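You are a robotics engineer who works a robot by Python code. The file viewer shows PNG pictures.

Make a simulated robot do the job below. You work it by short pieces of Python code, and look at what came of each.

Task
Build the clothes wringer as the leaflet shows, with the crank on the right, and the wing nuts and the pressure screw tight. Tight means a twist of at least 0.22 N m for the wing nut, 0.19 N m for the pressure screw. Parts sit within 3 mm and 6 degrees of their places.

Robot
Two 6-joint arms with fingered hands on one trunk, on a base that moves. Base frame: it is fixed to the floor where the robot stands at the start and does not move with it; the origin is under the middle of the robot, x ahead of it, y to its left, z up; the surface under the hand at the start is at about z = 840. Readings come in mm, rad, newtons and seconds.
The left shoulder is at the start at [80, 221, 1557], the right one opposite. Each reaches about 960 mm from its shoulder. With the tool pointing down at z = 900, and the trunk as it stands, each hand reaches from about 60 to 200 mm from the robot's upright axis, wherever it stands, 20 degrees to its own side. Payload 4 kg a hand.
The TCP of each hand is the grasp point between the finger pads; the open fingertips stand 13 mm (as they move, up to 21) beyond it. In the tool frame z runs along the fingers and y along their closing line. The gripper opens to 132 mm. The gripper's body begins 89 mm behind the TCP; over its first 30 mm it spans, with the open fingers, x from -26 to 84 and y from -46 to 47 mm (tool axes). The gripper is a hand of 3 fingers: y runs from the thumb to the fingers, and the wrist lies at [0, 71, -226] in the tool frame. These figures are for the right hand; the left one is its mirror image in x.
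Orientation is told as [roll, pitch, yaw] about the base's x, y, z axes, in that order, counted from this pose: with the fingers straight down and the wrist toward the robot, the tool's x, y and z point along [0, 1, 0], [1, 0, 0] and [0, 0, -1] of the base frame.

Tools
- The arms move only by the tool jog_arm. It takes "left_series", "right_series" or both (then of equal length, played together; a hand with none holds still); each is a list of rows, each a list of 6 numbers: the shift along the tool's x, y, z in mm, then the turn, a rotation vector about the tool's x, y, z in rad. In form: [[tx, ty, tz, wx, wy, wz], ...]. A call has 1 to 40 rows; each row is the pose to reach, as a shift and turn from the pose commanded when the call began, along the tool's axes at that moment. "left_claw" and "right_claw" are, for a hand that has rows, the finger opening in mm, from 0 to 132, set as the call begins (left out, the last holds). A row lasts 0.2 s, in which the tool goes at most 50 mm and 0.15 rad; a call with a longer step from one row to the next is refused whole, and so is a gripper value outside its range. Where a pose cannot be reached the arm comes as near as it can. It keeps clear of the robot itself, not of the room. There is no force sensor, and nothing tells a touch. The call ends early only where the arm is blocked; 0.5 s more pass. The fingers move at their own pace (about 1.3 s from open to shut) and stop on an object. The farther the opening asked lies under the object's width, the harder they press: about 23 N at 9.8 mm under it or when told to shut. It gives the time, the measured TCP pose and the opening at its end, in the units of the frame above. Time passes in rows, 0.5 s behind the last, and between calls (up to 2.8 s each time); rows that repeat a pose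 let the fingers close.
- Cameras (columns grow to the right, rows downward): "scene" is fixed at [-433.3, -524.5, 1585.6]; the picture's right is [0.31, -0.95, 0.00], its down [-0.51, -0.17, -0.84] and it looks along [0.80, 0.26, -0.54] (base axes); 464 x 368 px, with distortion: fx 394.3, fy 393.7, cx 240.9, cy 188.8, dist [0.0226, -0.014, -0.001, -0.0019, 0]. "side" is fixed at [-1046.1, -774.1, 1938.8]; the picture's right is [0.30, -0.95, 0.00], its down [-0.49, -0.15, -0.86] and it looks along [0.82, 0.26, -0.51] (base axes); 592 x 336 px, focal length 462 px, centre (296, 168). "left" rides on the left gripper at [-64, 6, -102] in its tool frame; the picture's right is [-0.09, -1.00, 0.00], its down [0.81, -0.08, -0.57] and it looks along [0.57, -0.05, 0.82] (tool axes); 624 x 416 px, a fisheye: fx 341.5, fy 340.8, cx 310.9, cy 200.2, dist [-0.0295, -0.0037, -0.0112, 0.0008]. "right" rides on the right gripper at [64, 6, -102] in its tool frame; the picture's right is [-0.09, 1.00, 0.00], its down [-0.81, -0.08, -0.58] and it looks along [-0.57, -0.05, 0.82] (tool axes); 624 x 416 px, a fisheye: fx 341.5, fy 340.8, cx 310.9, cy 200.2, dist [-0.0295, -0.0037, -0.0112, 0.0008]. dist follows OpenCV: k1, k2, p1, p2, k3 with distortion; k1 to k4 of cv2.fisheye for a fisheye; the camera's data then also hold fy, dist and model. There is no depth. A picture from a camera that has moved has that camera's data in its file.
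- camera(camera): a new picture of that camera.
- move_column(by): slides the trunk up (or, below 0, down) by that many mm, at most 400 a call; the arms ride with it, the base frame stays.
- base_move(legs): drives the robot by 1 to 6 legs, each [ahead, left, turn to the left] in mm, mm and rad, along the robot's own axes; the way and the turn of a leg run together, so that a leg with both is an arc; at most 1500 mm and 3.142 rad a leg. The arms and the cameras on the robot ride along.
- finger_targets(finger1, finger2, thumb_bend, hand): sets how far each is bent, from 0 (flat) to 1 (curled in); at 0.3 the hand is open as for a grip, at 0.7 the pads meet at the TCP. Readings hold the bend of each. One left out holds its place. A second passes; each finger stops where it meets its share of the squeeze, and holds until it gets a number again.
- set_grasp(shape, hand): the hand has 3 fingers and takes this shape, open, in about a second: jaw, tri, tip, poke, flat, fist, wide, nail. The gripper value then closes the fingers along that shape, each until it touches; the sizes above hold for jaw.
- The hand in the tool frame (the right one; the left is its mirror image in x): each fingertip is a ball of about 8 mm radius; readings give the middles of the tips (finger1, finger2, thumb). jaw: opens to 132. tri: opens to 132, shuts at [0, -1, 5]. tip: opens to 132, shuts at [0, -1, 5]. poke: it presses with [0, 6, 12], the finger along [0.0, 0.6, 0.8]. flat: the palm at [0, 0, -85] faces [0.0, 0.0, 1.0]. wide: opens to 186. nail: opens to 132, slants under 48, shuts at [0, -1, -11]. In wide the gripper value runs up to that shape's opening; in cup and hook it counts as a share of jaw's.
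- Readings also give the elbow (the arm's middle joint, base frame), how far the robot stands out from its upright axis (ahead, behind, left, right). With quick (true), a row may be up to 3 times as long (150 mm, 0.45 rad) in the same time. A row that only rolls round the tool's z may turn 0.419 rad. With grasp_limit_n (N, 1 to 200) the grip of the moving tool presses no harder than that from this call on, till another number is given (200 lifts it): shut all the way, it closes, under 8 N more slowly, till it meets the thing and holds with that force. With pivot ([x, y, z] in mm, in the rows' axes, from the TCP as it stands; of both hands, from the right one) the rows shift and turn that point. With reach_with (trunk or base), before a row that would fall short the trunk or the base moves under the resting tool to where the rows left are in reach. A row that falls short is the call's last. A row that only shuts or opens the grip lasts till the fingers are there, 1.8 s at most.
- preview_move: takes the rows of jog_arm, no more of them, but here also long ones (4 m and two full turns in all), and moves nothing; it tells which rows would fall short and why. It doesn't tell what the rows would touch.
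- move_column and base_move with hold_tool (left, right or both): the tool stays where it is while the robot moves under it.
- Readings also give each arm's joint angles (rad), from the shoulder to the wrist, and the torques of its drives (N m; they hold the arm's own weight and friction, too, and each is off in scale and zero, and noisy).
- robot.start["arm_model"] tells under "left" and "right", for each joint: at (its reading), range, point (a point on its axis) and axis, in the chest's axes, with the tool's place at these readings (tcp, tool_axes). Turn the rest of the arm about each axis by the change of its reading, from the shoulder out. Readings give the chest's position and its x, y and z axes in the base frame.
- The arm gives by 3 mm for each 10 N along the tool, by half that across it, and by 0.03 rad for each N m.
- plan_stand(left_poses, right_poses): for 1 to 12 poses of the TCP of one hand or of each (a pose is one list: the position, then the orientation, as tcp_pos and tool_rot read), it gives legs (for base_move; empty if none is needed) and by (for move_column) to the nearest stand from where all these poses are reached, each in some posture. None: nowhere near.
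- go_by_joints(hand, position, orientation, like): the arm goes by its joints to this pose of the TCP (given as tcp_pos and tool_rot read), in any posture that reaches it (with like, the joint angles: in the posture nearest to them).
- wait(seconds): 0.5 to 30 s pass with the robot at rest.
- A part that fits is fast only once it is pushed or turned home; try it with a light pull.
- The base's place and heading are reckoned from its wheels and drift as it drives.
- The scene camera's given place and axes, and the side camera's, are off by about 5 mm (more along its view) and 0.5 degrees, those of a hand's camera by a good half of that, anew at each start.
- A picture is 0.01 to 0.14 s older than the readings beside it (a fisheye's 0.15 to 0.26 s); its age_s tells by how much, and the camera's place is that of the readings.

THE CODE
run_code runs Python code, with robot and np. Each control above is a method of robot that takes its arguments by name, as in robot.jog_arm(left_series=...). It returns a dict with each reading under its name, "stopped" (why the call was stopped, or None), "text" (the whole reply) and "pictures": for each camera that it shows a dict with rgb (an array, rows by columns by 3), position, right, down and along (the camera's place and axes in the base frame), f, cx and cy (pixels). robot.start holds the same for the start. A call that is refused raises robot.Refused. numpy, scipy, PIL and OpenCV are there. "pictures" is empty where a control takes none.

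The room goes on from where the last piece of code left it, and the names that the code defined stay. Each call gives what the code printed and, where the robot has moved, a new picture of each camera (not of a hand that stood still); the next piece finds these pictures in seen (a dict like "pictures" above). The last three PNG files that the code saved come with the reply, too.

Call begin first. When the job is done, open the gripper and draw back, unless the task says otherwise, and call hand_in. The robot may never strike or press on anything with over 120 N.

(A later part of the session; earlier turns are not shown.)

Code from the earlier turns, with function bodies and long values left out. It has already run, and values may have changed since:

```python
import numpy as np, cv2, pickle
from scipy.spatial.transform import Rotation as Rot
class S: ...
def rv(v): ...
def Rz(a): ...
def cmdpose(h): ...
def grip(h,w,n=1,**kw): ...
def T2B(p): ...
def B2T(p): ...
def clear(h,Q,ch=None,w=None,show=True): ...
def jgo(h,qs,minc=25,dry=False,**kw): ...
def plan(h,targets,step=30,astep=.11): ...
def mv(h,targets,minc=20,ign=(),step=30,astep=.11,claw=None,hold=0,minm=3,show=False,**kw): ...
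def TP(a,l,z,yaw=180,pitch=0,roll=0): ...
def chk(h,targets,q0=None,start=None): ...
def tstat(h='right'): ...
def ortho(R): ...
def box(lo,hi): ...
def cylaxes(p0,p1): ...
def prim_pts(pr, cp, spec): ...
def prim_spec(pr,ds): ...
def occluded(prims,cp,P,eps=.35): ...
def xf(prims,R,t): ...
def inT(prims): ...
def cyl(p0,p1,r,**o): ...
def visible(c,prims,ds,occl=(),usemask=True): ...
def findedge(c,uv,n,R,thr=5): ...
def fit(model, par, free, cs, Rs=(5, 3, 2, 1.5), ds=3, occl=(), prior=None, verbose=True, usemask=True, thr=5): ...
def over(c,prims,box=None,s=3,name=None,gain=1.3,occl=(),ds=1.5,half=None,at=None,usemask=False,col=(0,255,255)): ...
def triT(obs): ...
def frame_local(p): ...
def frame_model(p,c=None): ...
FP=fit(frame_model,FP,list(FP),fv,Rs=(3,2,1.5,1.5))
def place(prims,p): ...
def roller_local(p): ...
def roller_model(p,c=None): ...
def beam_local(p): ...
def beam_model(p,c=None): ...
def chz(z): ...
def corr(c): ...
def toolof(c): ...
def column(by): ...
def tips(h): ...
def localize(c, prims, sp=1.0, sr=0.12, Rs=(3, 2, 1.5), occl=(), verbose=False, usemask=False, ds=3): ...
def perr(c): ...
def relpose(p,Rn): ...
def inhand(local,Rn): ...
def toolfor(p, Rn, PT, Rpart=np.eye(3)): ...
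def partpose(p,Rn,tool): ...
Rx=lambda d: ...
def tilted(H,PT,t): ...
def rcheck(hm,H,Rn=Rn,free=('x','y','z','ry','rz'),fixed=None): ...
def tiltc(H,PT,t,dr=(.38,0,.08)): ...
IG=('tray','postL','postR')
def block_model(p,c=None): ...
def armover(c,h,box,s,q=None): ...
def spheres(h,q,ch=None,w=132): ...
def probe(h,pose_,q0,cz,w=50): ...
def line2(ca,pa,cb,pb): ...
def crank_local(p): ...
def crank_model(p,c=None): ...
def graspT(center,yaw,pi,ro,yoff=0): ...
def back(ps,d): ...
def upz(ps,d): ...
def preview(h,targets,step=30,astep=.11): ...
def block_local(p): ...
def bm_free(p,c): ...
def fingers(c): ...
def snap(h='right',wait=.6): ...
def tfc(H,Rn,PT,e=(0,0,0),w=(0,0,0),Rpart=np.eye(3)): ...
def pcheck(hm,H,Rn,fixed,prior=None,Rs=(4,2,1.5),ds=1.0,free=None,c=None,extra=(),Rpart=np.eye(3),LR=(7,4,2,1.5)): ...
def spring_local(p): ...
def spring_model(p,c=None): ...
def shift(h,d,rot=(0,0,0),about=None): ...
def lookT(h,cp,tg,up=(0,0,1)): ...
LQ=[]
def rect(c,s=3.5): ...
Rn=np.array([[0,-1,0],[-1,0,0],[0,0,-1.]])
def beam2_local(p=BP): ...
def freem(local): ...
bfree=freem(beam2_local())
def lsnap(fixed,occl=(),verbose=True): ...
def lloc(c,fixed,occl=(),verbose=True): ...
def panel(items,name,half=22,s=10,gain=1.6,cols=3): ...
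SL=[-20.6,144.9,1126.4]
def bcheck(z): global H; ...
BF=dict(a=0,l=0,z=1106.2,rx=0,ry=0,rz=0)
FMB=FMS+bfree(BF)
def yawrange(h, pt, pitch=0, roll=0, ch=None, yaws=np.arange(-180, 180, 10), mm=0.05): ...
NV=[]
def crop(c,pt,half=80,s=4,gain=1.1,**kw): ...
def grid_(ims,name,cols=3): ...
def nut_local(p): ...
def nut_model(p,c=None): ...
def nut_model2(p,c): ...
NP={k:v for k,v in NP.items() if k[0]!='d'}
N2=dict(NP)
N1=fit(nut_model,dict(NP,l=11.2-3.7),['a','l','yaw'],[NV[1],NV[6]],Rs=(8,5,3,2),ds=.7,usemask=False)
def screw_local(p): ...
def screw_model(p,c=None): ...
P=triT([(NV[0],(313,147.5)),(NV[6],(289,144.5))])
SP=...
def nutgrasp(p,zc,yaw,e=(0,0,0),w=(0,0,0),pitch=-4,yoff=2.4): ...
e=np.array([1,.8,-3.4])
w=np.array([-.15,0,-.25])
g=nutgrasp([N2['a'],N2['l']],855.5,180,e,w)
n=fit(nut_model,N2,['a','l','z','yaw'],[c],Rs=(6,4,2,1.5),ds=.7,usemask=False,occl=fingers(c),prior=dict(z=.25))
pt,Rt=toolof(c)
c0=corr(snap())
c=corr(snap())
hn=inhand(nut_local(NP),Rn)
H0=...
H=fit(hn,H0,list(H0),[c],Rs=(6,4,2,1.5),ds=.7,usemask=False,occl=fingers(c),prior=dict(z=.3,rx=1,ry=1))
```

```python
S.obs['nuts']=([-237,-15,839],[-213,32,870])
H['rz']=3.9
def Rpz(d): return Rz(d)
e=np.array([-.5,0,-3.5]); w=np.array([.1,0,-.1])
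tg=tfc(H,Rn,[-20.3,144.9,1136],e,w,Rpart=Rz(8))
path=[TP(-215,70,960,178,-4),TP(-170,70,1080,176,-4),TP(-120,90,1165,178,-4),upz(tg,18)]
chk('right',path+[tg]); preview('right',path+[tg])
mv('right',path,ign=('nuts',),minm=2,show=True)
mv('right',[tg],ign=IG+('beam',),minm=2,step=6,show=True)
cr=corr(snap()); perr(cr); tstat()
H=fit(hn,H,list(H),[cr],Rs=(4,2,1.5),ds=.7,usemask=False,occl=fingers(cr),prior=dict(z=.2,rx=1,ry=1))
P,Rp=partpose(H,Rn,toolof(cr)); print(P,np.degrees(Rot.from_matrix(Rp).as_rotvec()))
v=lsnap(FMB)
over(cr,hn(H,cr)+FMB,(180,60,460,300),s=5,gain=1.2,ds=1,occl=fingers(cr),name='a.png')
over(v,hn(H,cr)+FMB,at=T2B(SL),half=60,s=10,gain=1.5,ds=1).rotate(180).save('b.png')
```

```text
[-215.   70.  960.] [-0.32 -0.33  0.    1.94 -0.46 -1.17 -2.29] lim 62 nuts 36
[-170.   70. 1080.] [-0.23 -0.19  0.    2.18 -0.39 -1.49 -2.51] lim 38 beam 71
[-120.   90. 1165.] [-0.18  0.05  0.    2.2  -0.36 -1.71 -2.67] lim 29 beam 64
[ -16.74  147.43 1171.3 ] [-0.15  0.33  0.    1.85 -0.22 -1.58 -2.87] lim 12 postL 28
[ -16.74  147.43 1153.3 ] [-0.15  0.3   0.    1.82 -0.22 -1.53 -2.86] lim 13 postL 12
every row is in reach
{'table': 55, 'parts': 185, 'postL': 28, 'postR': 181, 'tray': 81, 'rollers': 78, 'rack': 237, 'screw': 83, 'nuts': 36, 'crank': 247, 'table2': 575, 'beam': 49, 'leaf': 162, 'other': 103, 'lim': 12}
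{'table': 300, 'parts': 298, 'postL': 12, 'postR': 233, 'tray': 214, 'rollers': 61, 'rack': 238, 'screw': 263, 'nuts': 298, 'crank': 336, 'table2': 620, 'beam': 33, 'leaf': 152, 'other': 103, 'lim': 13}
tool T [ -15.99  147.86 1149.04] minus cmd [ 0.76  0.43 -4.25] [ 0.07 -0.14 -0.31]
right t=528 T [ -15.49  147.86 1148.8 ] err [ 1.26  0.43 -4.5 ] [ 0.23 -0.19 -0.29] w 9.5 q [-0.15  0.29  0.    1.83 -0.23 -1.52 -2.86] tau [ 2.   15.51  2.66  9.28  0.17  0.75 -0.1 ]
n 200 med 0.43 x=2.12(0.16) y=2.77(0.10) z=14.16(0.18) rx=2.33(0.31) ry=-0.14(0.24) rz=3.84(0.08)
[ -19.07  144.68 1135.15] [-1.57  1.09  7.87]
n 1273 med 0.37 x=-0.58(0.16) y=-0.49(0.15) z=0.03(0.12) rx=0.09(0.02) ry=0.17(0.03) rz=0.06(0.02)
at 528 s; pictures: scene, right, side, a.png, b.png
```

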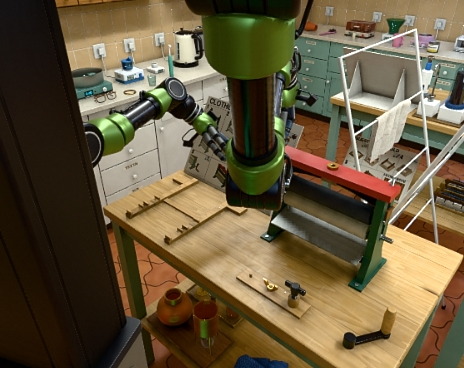

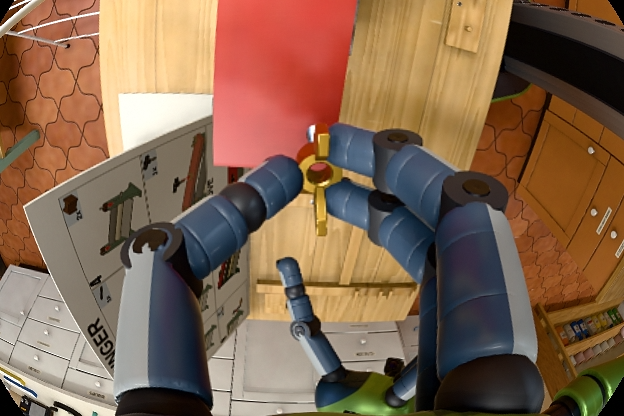

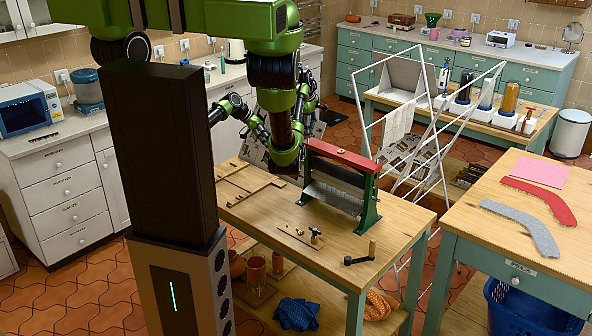

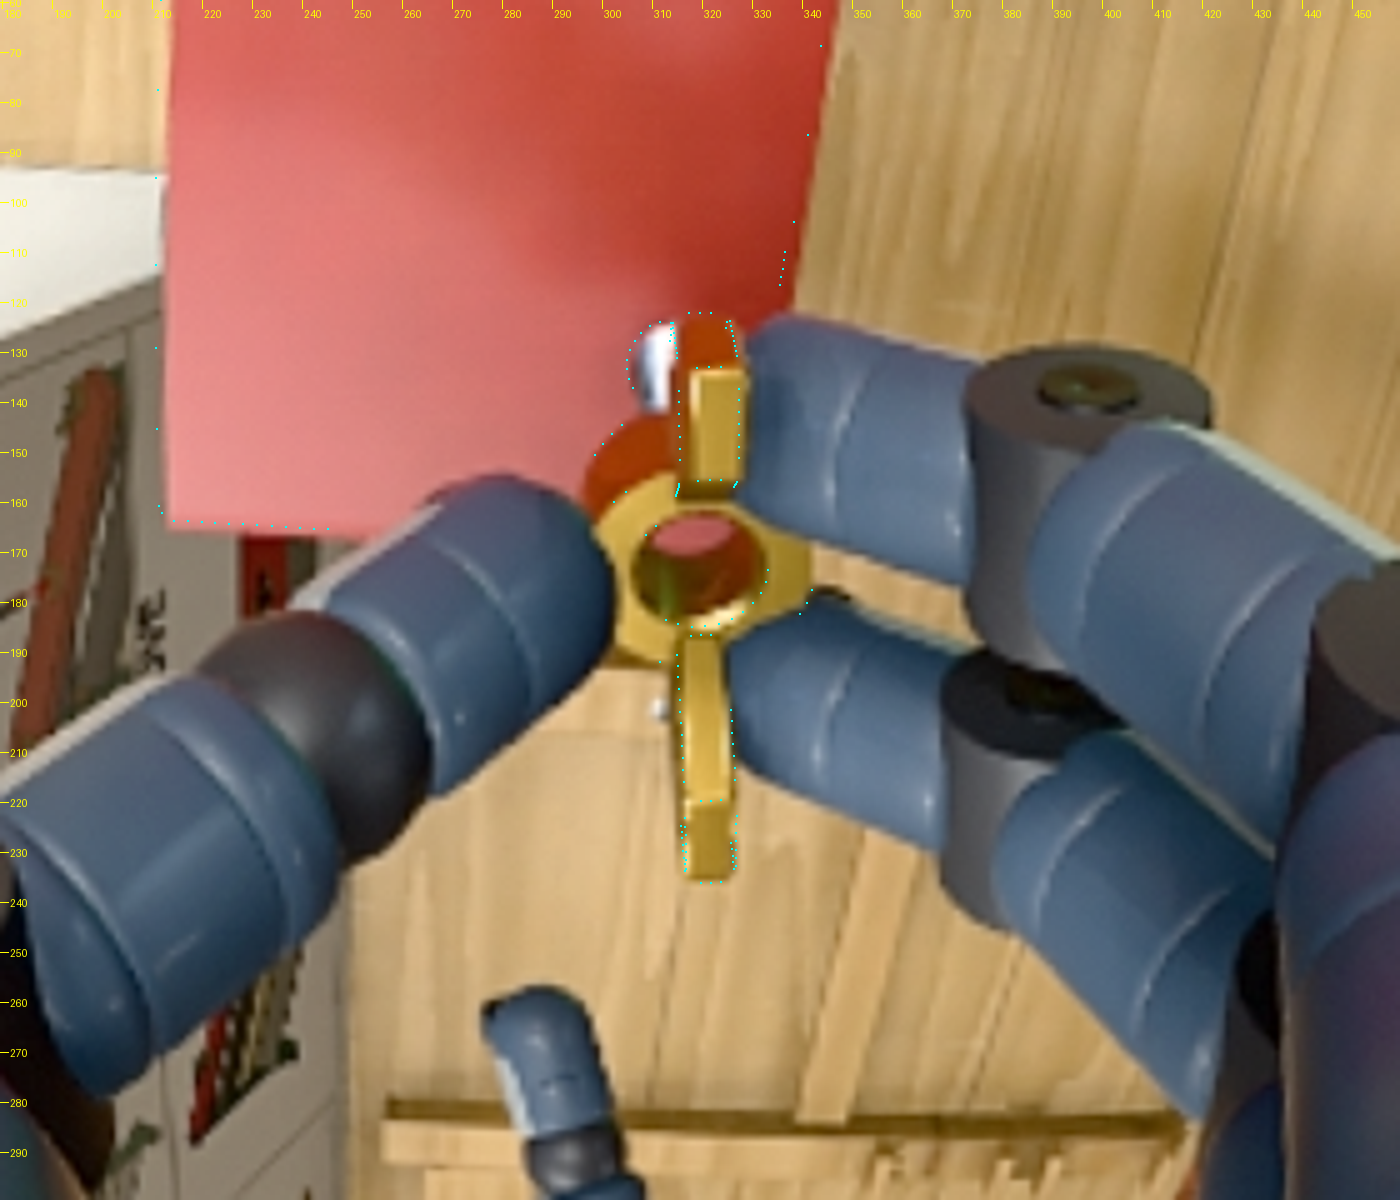

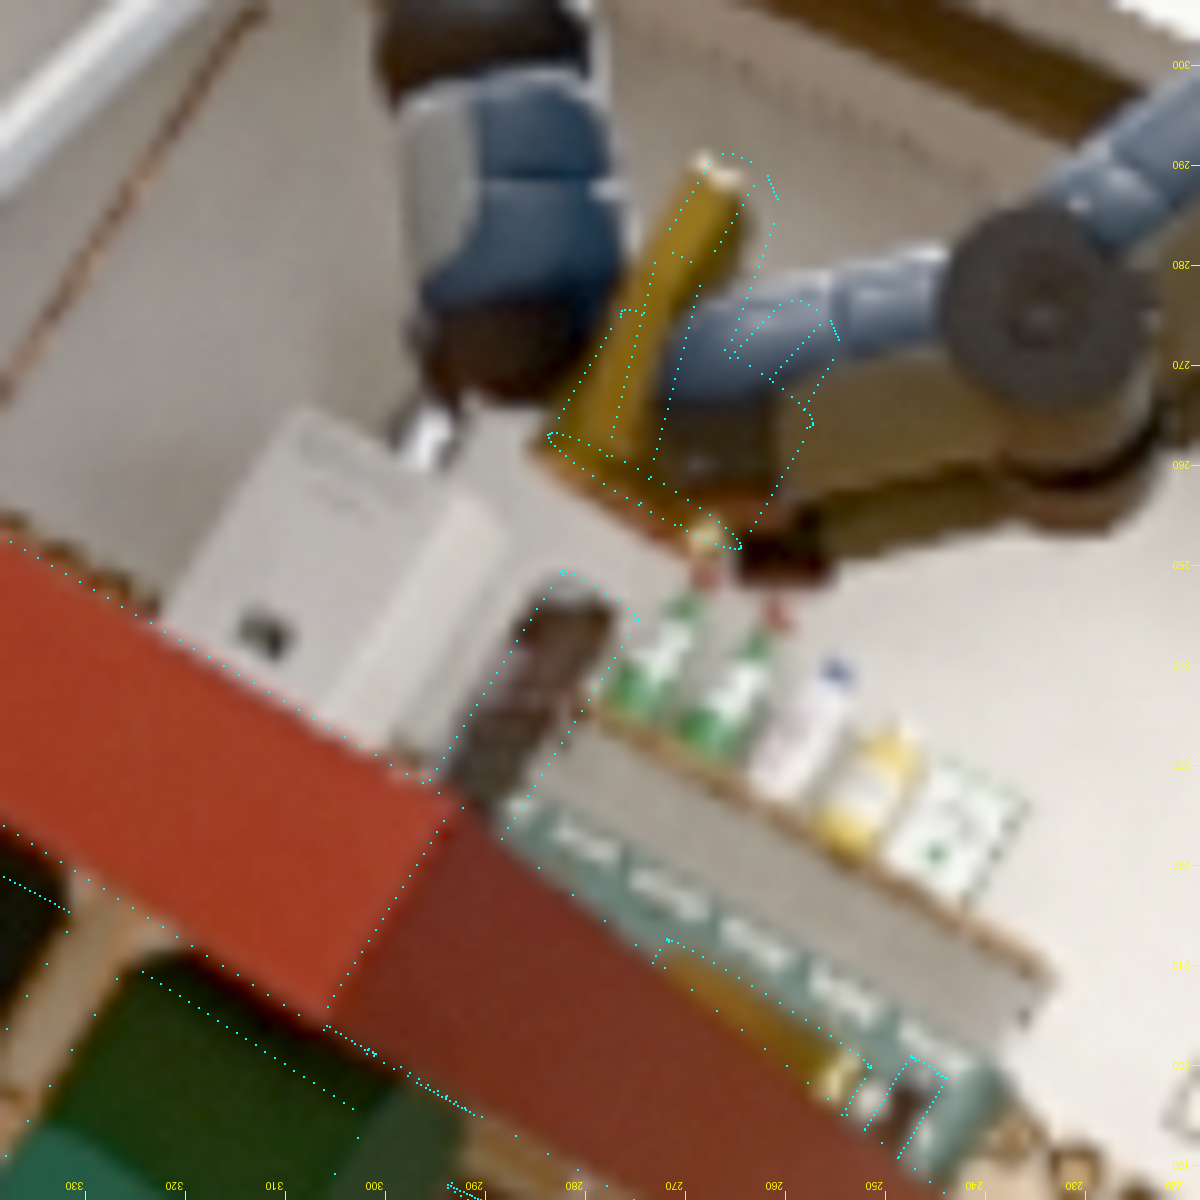

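```python
FP['sa']=20.3; FP['sr']=3.8
def studs(p=FP): return inT([cyl([-s*p['sa'],s*p['L'],1106.2],[-s*p['sa'],s*p['L'],1125.6],p['sr'],rims=()) for s in (1,-1)])
BEAM=bfree(BF)
def rloc(c,extra=(),verbose=True,LR=(5,3,2,1.5)):
    c2=localize(c,BEAM,sp=1.5,sr=.12,occl=fingers(c)+list(extra)+studs(),verbose=verbose,ds=1.5,Rs=LR); return c2
c2=rloc(cr,hn(H,cr)); perr(c2); P,Rp=partpose(H,Rn,toolof(c2)); print(P)
mv('right',[shift('right',[-20.3-P[0]-.5,144.9-P[1],-5.5],rot=(0.8,-.5,0),about=P)],ign=IG+('beam',),minm=2,step=2)
cr=corr(snap()); H=fit(hn,H,list(H),[cr],Rs=(4,2,1.5),ds=.7,usemask=False,occl=fingers(cr),prior=dict(z=.2,rx=1,ry=1))
c2=rloc(cr,hn(H,cr)); perr(c2); P,Rp=partpose(H,Rn,toolof(c2)); print(P,np.degrees(Rot.from_matrix(Rp).as_rotvec()))
jgo('left',[LQ[2]]); v1=lsnap(FMB); jgo('left',[LQ[1],LQ[3]]); v2=lsnap(FMB)
grid_([over(v,hn(H,c2)+studs(),at=T2B(SL),half=35,s=12,gain=1.6,ds=1).rotate(180) for v in (v1,v2)],'a.png',2)
```

```text
n 30 med 0.26 x=0.86(0.11) y=-0.56(0.18) z=-0.33(0.25) rx=-0.01(0.03) ry=-0.01(0.03) rz=0.00(0.03)
tool T [ -15.1   147.27 1148.7 ] minus cmd [ 1.64 -0.16 -4.6 ] [ 0.05 -0.16 -0.31]
[ -18.18  144.09 1134.8 ]
n 198 med 0.38 x=2.11(0.16) y=2.69(0.10) z=14.29(0.18) rx=2.62(0.30) ry=0.08(0.23) rz=3.91(0.08)
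n 28 med 0.24 x=2.14(0.10) y=-0.38(0.17) z=-0.14(0.25) rx=-0.01(0.03) ry=-0.04(0.03) rz=-0.01(0.03)
tool T [ -18.39  148.22 1143.4 ] minus cmd [ 1.13  0.24 -4.45] [-0.48  0.02 -0.29]
[ -21.32  145.13 1129.34] [-1.53  0.43  7.83]
{'table': 187, 'parts': 162, 'postL': 79, 'postR': 356, 'tray': 152, 'rollers': 78, 'rack': 244, 'screw': 337, 'nuts': 315, 'crank': 509, 'table2': 654, 'beam': 78, 'leaf': 78, 'other': 66, 'lim': 19}
n 1035 med 0.36 x=-0.70(0.09) y=0.11(0.14) z=-1.30(0.10) rx=0.14(0.02) ry=0.07(0.03) rz=-0.01(0.02)
{'table': 183, 'parts': 162, 'postL': 83, 'postR': 299, 'tray': 137, 'rollers': 86, 'rack': 253, 'screw': 285, 'nuts': 253, 'crank': 443, 'table2': 661, 'beam': 81, 'leaf': 83, 'other': 33, 'lim': 25}
n 1511 med 0.42 x=-0.33(0.21) y=0.12(0.07) z=-0.89(0.16) rx=-0.10(0.01) ry=0.02(0.04) rz=-0.02(0.03)
at 537 s; pictures: scene, right, left, side, a.png
```

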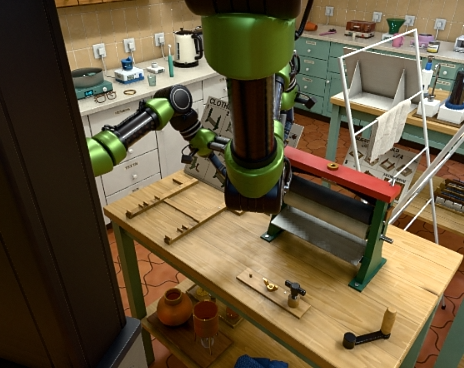

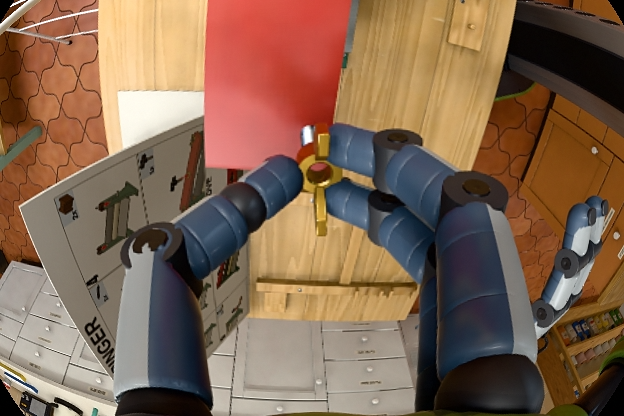

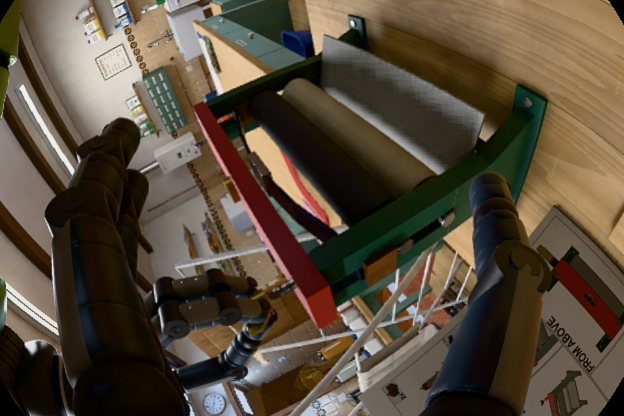

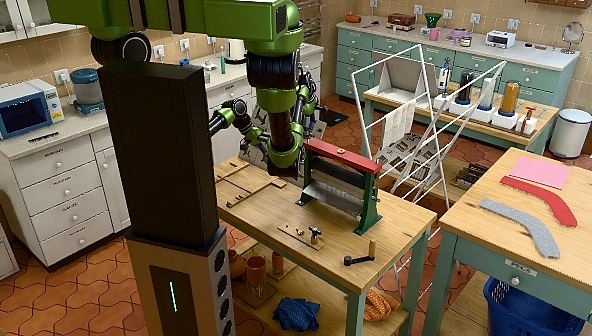

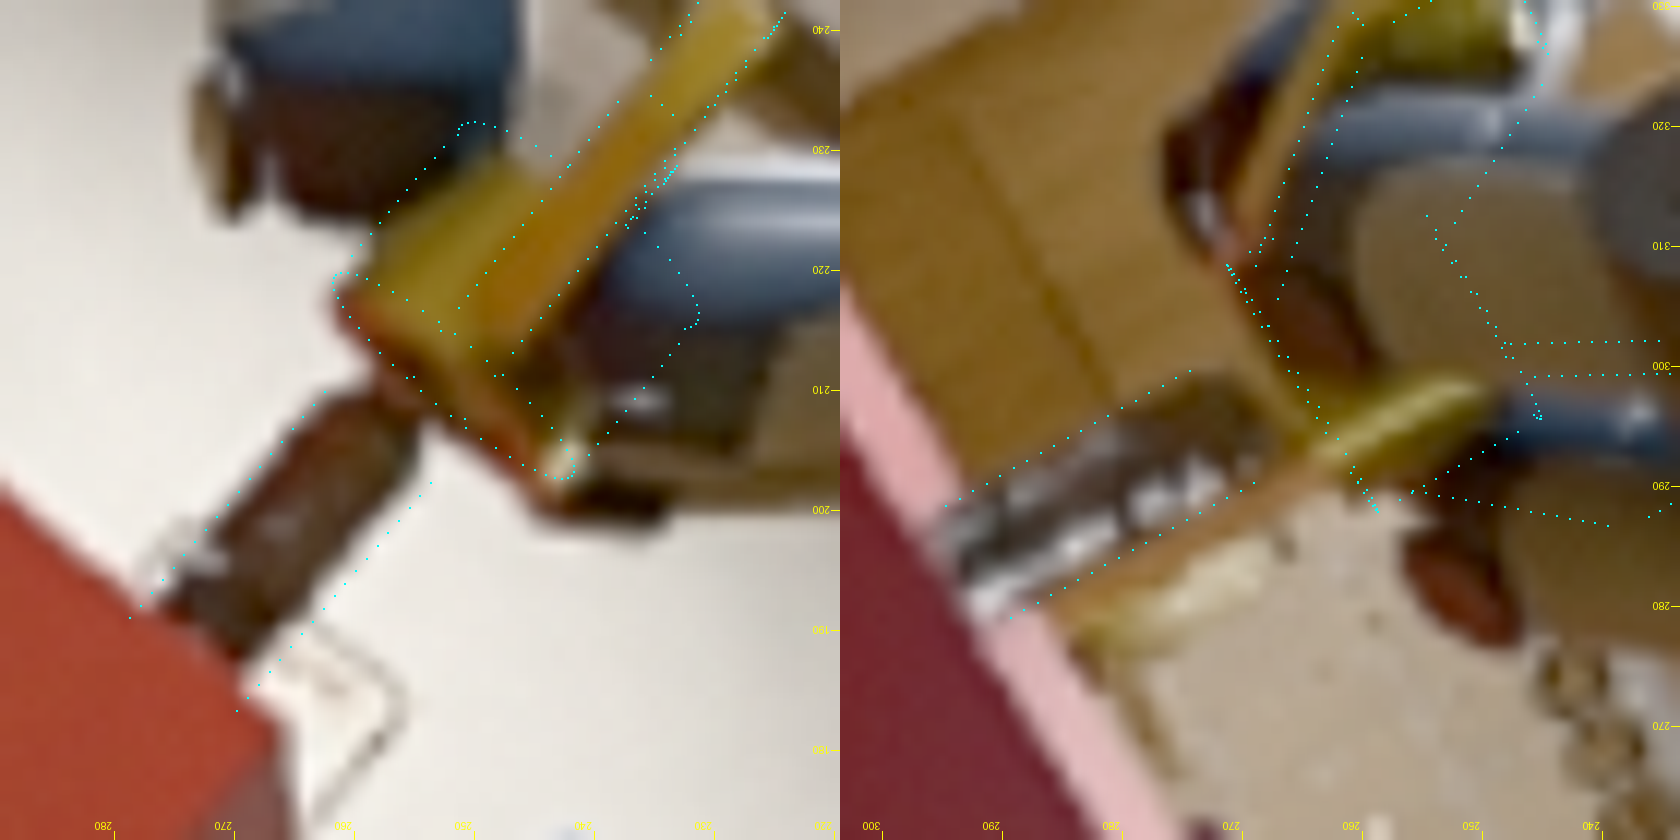

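```python
jgo('left',[LQ[1]])
FP['sa']=20.1
IGN=IG+('beam','rollers')
def ncheck(show=True,pt=SL,name='a.png'):
    global H
    cr=corr(snap()); H=fit(hn,H,list(H),[cr],Rs=(4,2,1.5),ds=.7,usemask=False,occl=fingers(cr),prior=dict(z=.2,rx=1,ry=1))
    c2=rloc(cr,hn(H,cr),verbose=False); perr(c2); P,Rp=partpose(H,Rn,toolof(c2)); print('nut',P,np.degrees(Rot.from_matrix(Rp).as_rotvec())); tstat()
    v=lsnap(FMB,verbose=False)
    ims=[over(v,hn(H,c2)+studs(),at=T2B(pt),half=35,s=10,gain=1.6,ds=1).rotate(180),over(c2,hn(H,c2)+studs(),(250,100,390,240),s=5,gain=1.2,ds=1.5,occl=fingers(c2))]
    return ims,P,c2,v
mv('right',[shift('right',[1.2,-.2,0])],ign=IGN,minm=2)
mv('right',[shift('right',[0,0,-5])],ign=IGN,minm=2,step=1)
i1,P,c2,v=ncheck()
mv('right',[shift('right',[0,0,-3])],ign=IGN,minm=2,step=1)
i2,P,c2,v=ncheck()
grid_(i1+i2,'a.png',2)
```

```text
{'table': 184, 'parts': 166, 'postL': 90, 'postR': 305, 'tray': 137, 'rollers': 92, 'rack': 309, 'screw': 293, 'nuts': 261, 'crank': 449, 'table2': 689, 'beam': 95, 'leaf': 134, 'other': 36, 'lim': 44}
n 172 med 0.32 x=2.03(0.16) y=2.89(0.13) z=14.28(0.18) rx=1.47(0.38) ry=1.54(0.25) rz=3.58(0.08)
tool T [ -16.71  147.24 1140.21] minus cmd [ 1.61 -0.54 -2.64] [-0.18 -0.19 -0.26]
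nut [ -19.8   144.27 1126.13] [-2.82  1.19  8.21]
right t=542 T [ -18.19  148.33 1140.8 ] err [ 0.13  0.55 -2.05] [-0.1  -0.23 -0.32] w 9.9 q [-0.15  0.27  0.    1.83 -0.23 -1.49 -2.85] tau [ 1.24 13.31  2.44  8.94  0.61  0.57  0.09]
n 169 med 0.43 x=2.27(0.16) y=2.78(0.11) z=14.26(0.18) rx=1.57(0.35) ry=1.34(0.24) rz=4.02(0.10)
tool T [ -16.59  147.29 1135.58] minus cmd [ 1.73 -0.49 -4.27] [-0.12 -0.15 -0.26]
nut [ -19.53  144.12 1121.53] [-2.55  1.15  7.77]
right t=544 T [ -17.59  147.17 1136.3 ] err [ 0.74 -0.61 -3.55] [-0.16 -0.25 -0.31] w 9.6 q [-0.15  0.27  0.    1.83 -0.22 -1.48 -2.85] tau [ 1.51 15.18  2.45  9.67  0.4   0.73 -0.06]
at 544 s; pictures: scene, right, left, side, a.png
```

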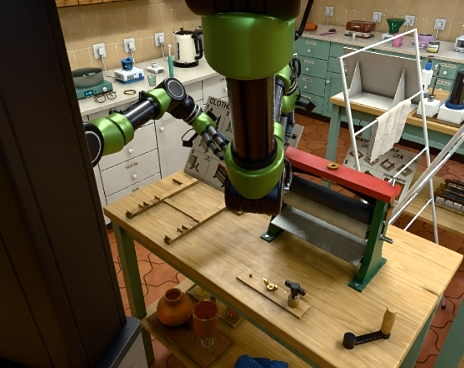

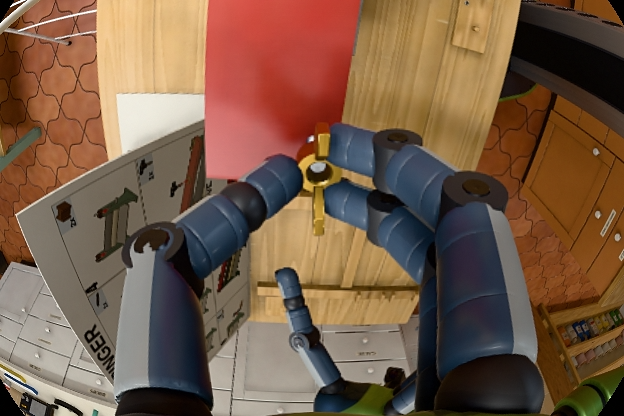

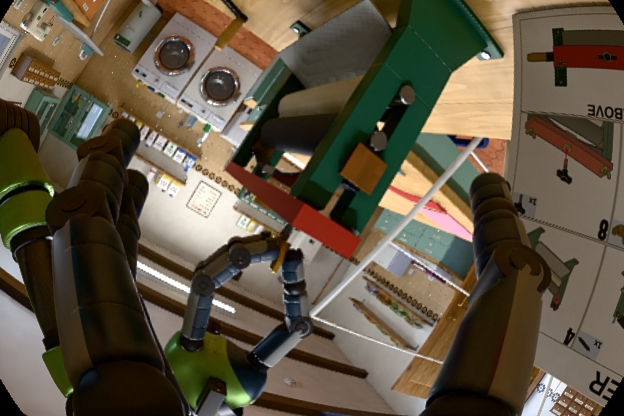

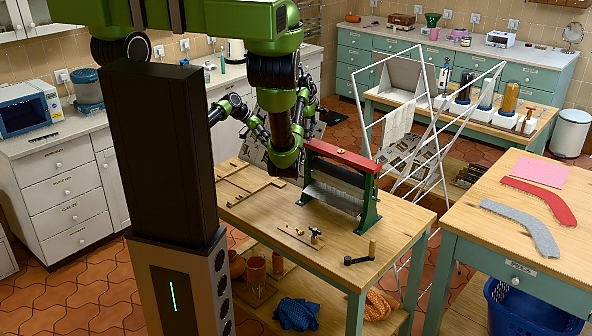

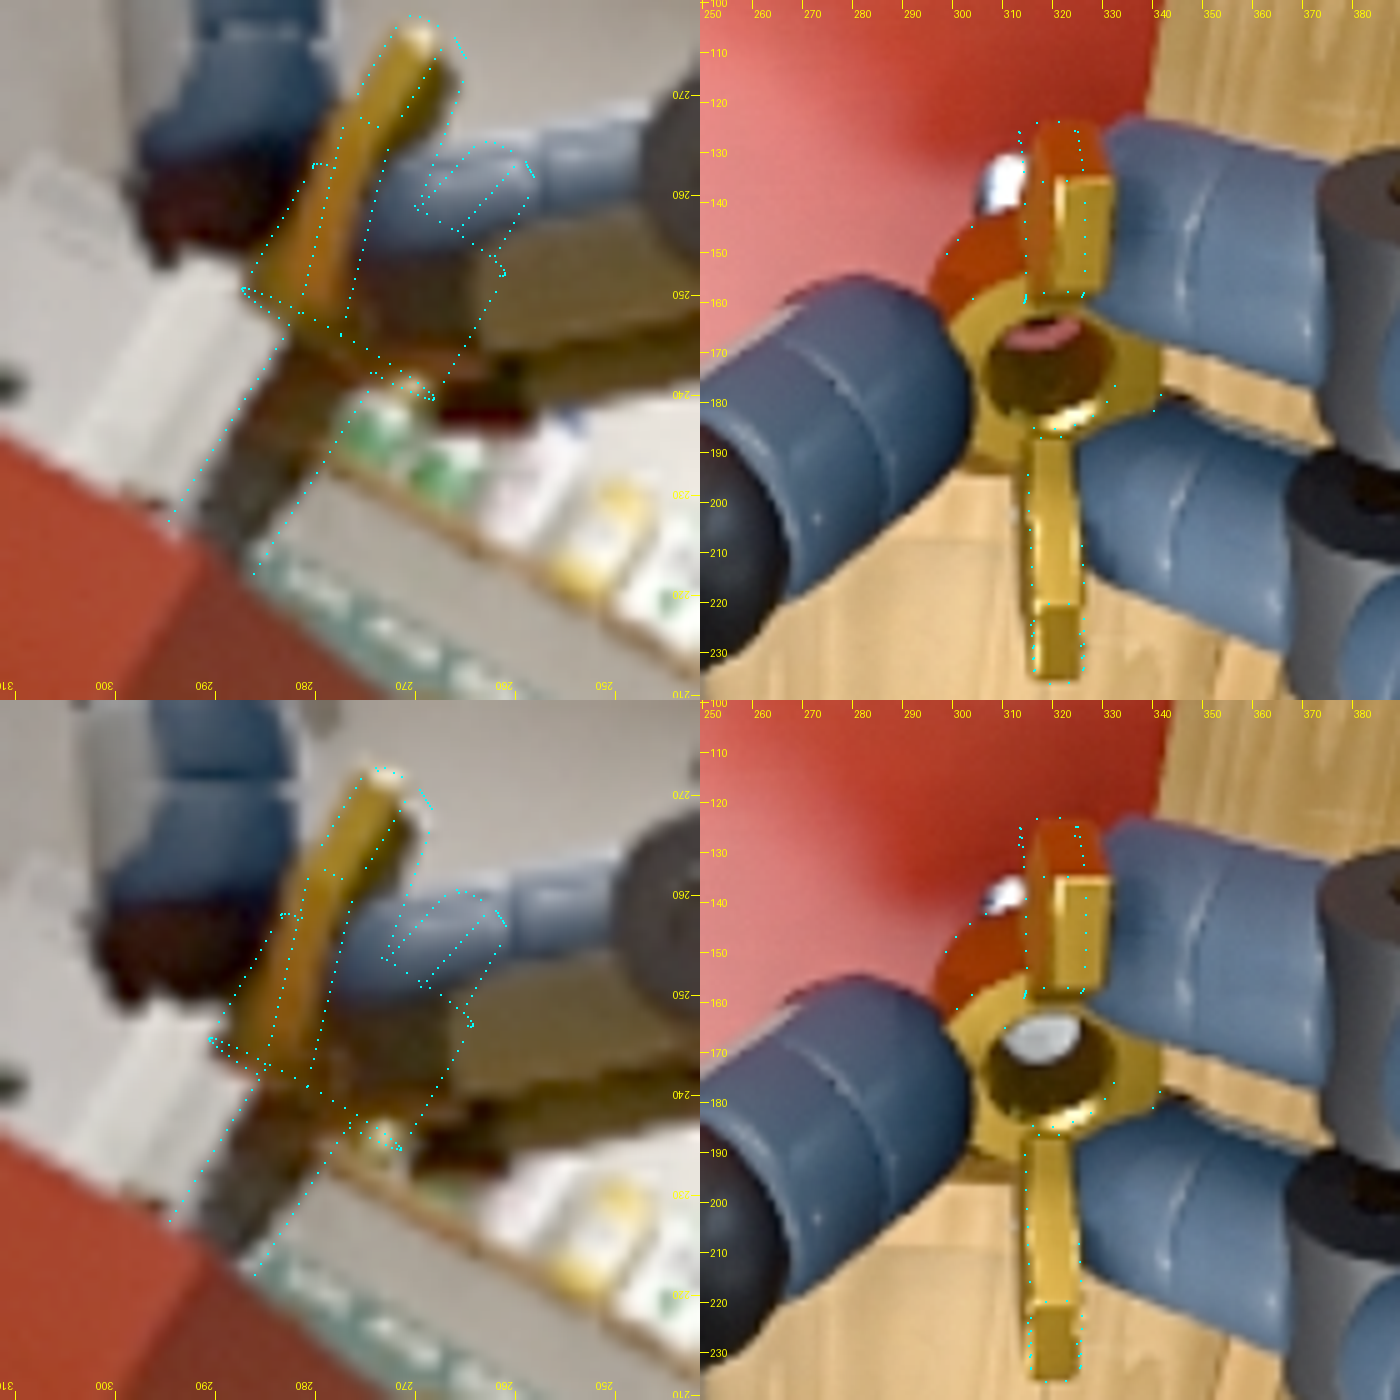

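```python
ims=[]
for k in range(3):
    mv('right',[shift('right',[-.15,.3,-2] if k<2 else [0,0,-2])],ign=IGN,minm=2,step=1)
    i1,P,c2,v=ncheck(); ims+=i1
    if S.r and perr(c2)[0][2]>-2.6: break
grid_([i.resize((560,560)) for i in ims[0::2]+ims[1::2]],'a.png',len(ims)//2)
```

```text
n 215 med 0.3 x=2.41(0.15) y=2.53(0.09) z=14.30(0.17) rx=1.63(0.27) ry=0.57(0.23) rz=5.84(0.08)
tool T [ -16.49  147.08 1134.6 ] minus cmd [ 1.98 -1.   -3.25] [-0.08 -0.23 -0.29]
nut [ -19.15  143.82 1120.49] [-1.79  1.07  5.92]
right t=546 T [ -17.74  147.54 1135.4 ] err [ 0.73 -0.54 -2.45] [-0.16 -0.25 -0.31] w 8.5 q [-0.15  0.26  0.    1.83 -0.22 -1.48 -2.85] tau [ 1.05 14.93  2.25  9.36  0.69  0.78  0.15]
tool T [ -16.49  147.08 1134.6 ] minus cmd [ 1.98 -1.   -3.25] [-0.08 -0.23 -0.29]
n 170 med 0.44 x=2.31(0.17) y=3.79(0.15) z=14.24(0.18) rx=-0.59(0.47) ry=0.08(0.30) rz=5.88(0.11)
tool T [ -19.74  147.03 1132.13] minus cmd [-1.12 -1.35 -3.72] [-0.06 -0.32 -0.43]
nut [ -23.63  143.63 1118.14] [-1.51  3.23  5.69]
right t=548 T [ -18.31  147.08 1131.9 ] err [ 0.31 -1.3  -3.95] [-0.05 -0.46 -0.26] w 10.0 q [-0.15  0.26  0.    1.82 -0.23 -1.47 -2.84] tau [ 0.01 13.86  2.44  9.39  1.23  0.46  0.35]
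tool T [ -19.74  147.03 1132.13] minus cmd [-1.12 -1.35 -3.72] [-0.06 -0.32 -0.43]
n 159 med 0.24 x=2.35(0.17) y=3.99(0.12) z=14.22(0.18) rx=-0.75(0.39) ry=0.19(0.31) rz=4.64(0.09)
tool T [ -16.39  146.95 1130.98] minus cmd [ 2.23 -1.43 -2.88] [-0.2  -0.37 -0.39]
nut [ -20.45  143.44 1117.01] [-1.75  3.35  6.98]
right t=550 T [ -17.05  147.19 1131.  ] err [ 1.57 -1.19 -2.85] [-0.05 -0.46 -0.26] w 10.1 q [-0.15  0.26  0.    1.82 -0.23 -1.46 -2.84] tau [-0.01 14.22  2.39  9.1   1.27  0.66  0.41]
tool T [ -16.39  146.95 1130.98] minus cmd [ 2.23 -1.43 -2.88] [-0.2  -0.37 -0.39]
at 551 s; pictures: scene, right, side, a.png
```

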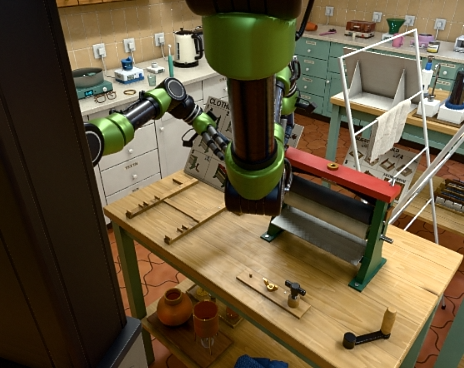

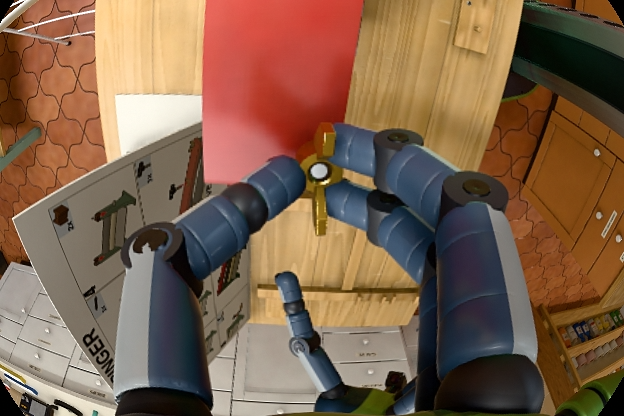

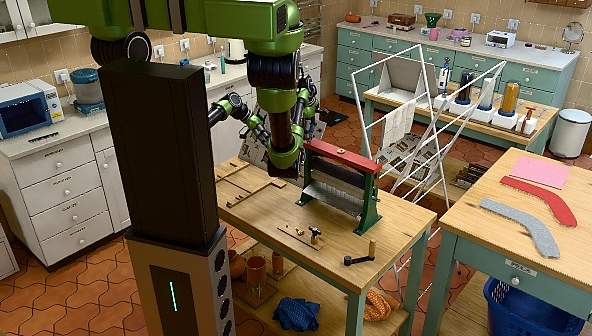

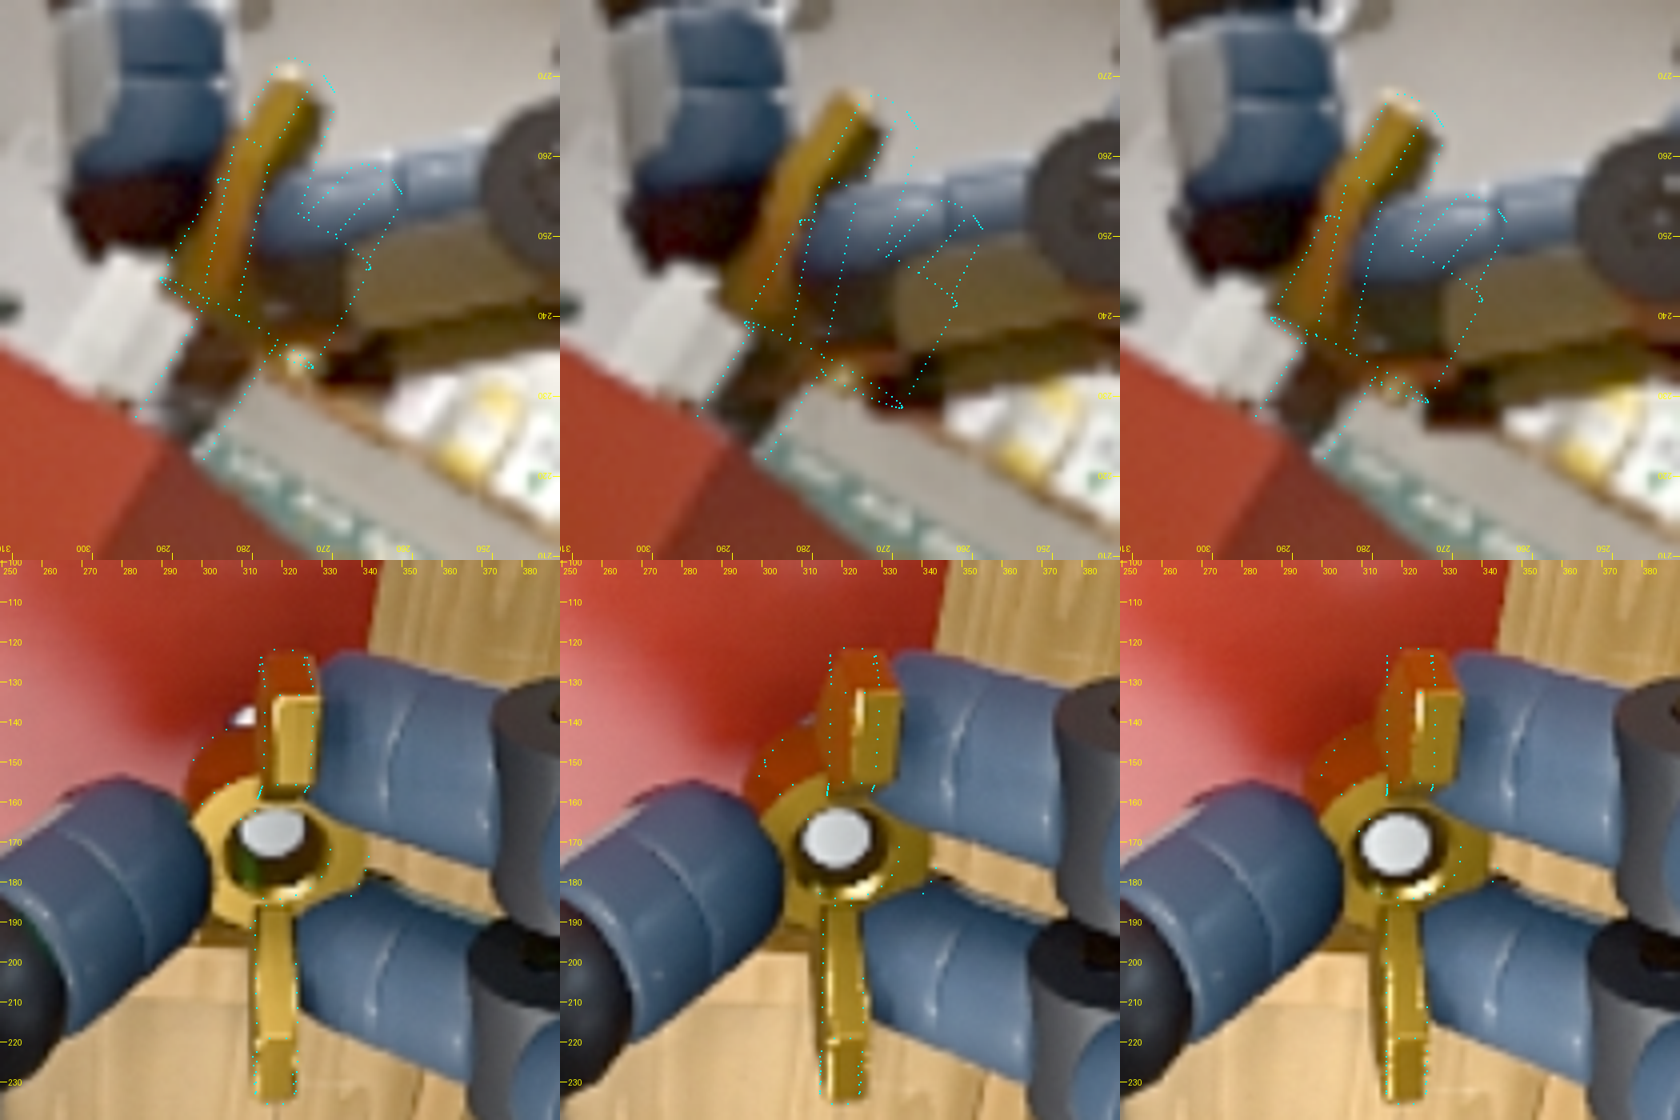

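```python
mv('right',[shift('right',[-.3,-1.3,0])],ign=IGN,minm=2); tstat()
mv('right',[shift('right',[0,0,-1.5])],ign=IGN,minm=2); tstat()
va=lsnap(FMB,verbose=False)
grip('right',30,4)
cr=corr(snap()); v=lsnap(FMB,verbose=False); tstat()
c2=rloc(cr,nut_model(dict(NP,a=-20.1,l=144.9,z=1113,yaw=7))); perr(c2)
nfree=freem(nut_local(NP))
for z in (1107,1110,1113,1116):
    n=fit(nfree,dict(a=-20.1,l=144.9,z=z,rx=0,ry=0,rz=6),['a','l','z','rx','ry','rz'],[c2,v],Rs=(4,2,1.5),ds=.7,usemask=True,prior=dict(a=.3,l=.3,z=1,rx=1,ry=1),occl=BEAM+studs())
grid_([over(vv,studs(),at=T2B([-20,145,1118]),half=35,s=9,gain=1.6,ds=1).rotate(180) for vv in (va,v)]+[crop(c2,[-20,145,1125],63,5)],'a.png',3)
```

```text
right t=551 T [ -17.34  148.37 1129.9 ] err [ 1.58  1.29 -3.95] [ 0.   -0.45 -0.26] w 10.1 q [-0.15  0.26  0.    1.82 -0.23 -1.46 -2.84] tau [ 1.08 13.05  2.28  9.24  0.9   0.32  0.13]
right t=552 T [ -19.29  146.33 1129.7 ] err [-0.37 -0.75 -2.65] [-0.1  -0.23 -0.32] w 9.4 q [-0.15  0.26  0.    1.82 -0.22 -1.46 -2.84] tau [ 1.06 13.    2.45  9.12  0.65  0.3   0.11]
width 30.7 bend [0.61, 0.61, 0.6]
right t=555 T [ -19.08  146.85 1129.6 ] err [-0.16 -0.23 -2.75] [-0.1  -0.23 -0.32] w 30.7 q [-0.15  0.25  0.    1.82 -0.22 -1.46 -2.84] tau [ 1.68 14.84  2.28  9.4   0.19  0.81 -0.04]
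n 29 med 0.33 x=1.70(0.09) y=-0.60(0.18) z=-0.05(0.22) rx=-0.01(0.03) ry=-0.03(0.03) rz=-0.00(0.03)
tool T [ -18.06  146.65 1128.31] minus cmd [ 0.86 -0.43 -4.04] [-0.05 -0.16 -0.35]
n 588 med 0.5 a=-19.61(0.04) l=145.26(0.08) z=1107.17(0.06) rx=-1.20(0.22) ry=0.21(0.15) rz=3.35(0.07)
n 621 med 0.36 a=-19.04(0.04) l=144.15(0.06) z=1111.03(0.06) rx=-0.05(0.16) ry=-0.25(0.14) rz=3.21(0.07)
n 608 med 0.42 a=-19.33(0.04) l=144.85(0.07) z=1111.02(0.06) rx=-0.53(0.20) ry=-0.54(0.15) rz=3.48(0.07)
n 529 med 0.41 a=-20.22(0.05) l=145.55(0.10) z=1115.21(0.09) rx=-0.40(0.26) ry=0.89(0.17) rz=3.01(0.08)
at 555 s; pictures: scene, right, side, a.png
```

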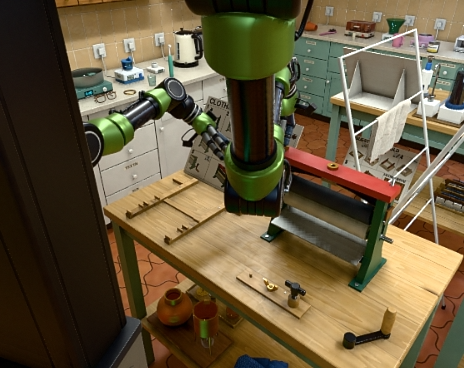

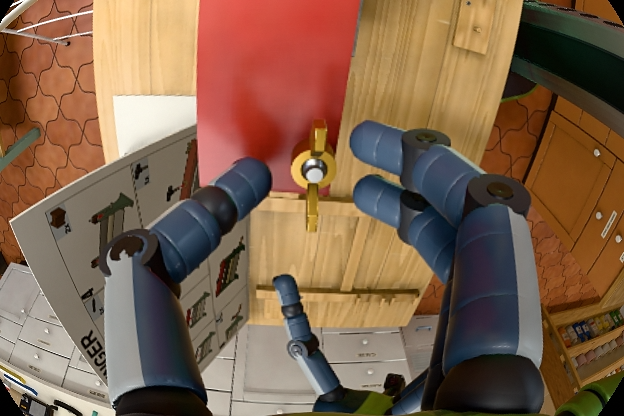

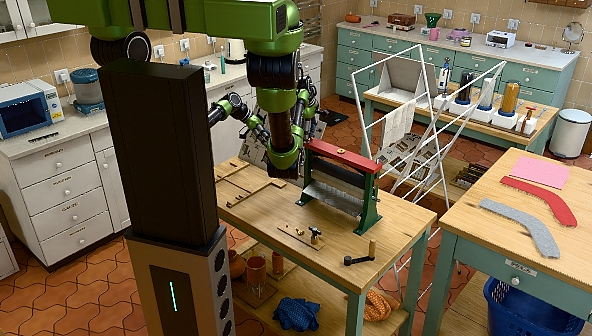

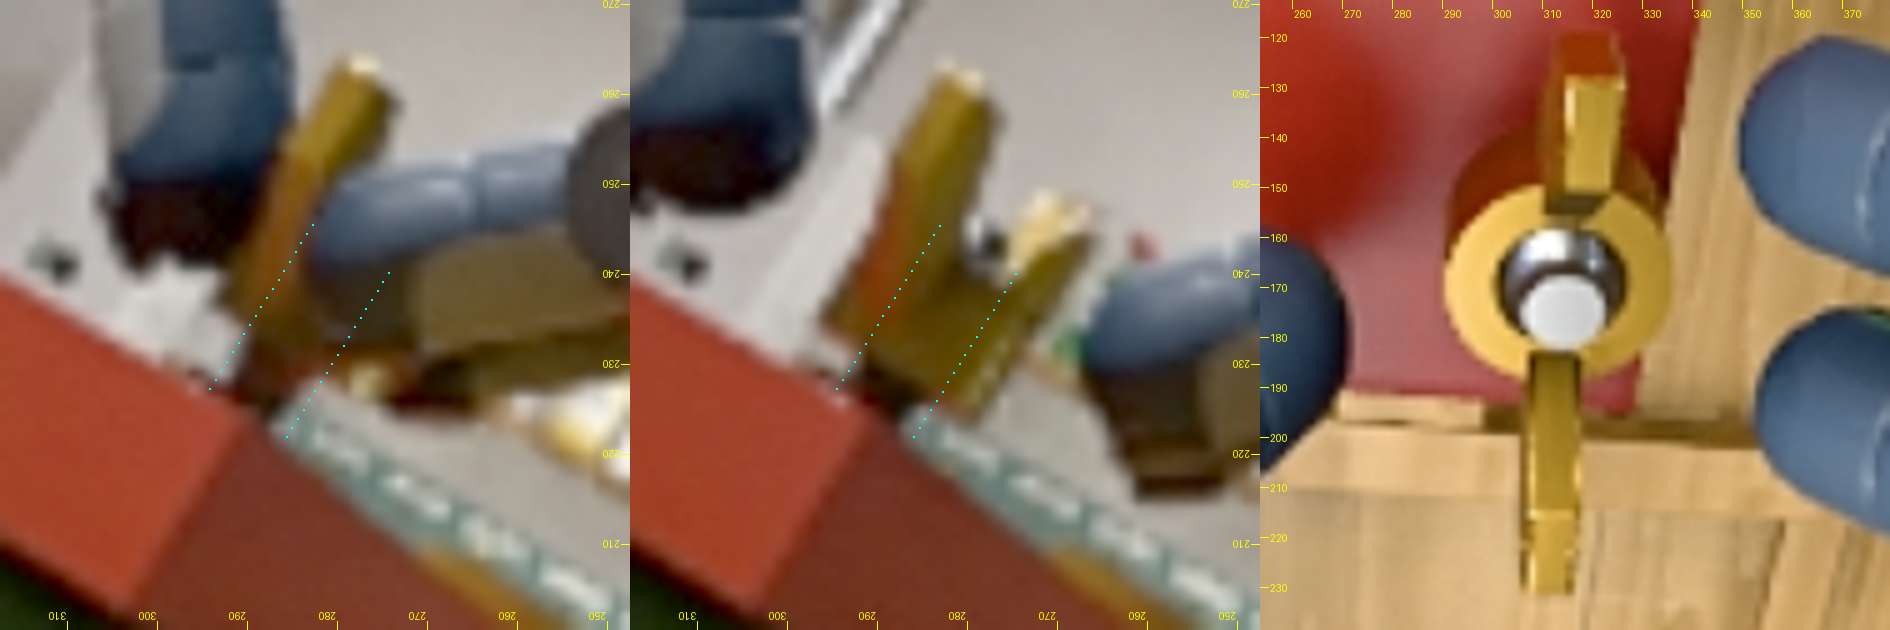

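```python
def nutfit(cs,a,l,z,rz,verbose=True,Rs=(4,2,1.5)):
    return fit(nfree,dict(a=a,l=l,z=z,rx=0,ry=0,rz=rz),['a','l','z','rz'],cs,Rs=Rs,ds=.7,usemask=True,prior=dict(a=.3,l=.3,z=1),occl=BEAM+studs(),verbose=verbose)
n0=nutfit([c2,v],-19.6,144.9,1111.2,3.3)
pt,Rt=toolof(c2); print('nut in tool',Rt.T@(T2B([n0['a'],n0['l'],n0['z']+8.6])-pt))
e,w=perr(c2)
AXL=np.array([-19.7,144.8])
def stroke(ax,zc,y0,y1,e,w,dz=0,n=None,pitch=-4,yoff=2.4):
    n=n or max(2,int(abs(y1-y0)/5)); return [nutgrasp(ax,zc+dz*i/n,y0+(y1-y0)*i/n,e,w,pitch,yoff) for i in range(1,n+1)]
g=nutgrasp(AXL,n0['z']+8.6,184,e,w); print(B2T(g[0]),B2T(cmdpose('right')[0]))
st=stroke(AXL,n0['z']+8.6,184,124,e,w,dz=-1.0)
ps,Q=plan('right',[g]+st); clear('right',Q,w=12); print(Q[-1])
```

```text
n 623 med 0.36 a=-19.06(0.02) l=144.09(0.04) z=1111.12(0.05) rz=2.86(0.07)
nut in tool [2.17 1.04 8.69]
tool T [ -18.06  146.65 1128.31] minus cmd [ 0.86 -0.43 -4.04] [-0.05 -0.16 -0.35]
[ -17.87  145.41 1127.89] [ -18.92  147.08 1132.35]
{'table': 273, 'parts': 272, 'postL': -13, 'postR': 213, 'tray': 187, 'rollers': 34, 'rack': 236, 'screw': 264, 'nuts': 299, 'crank': 335, 'table2': 577, 'beam': 6, 'leaf': 142, 'other': 80, 'lim': 8}
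[-0.2   0.39  0.    1.61 -0.67 -1.92 -1.82]
at 555 s; pictures: none, as the robot has not moved
```

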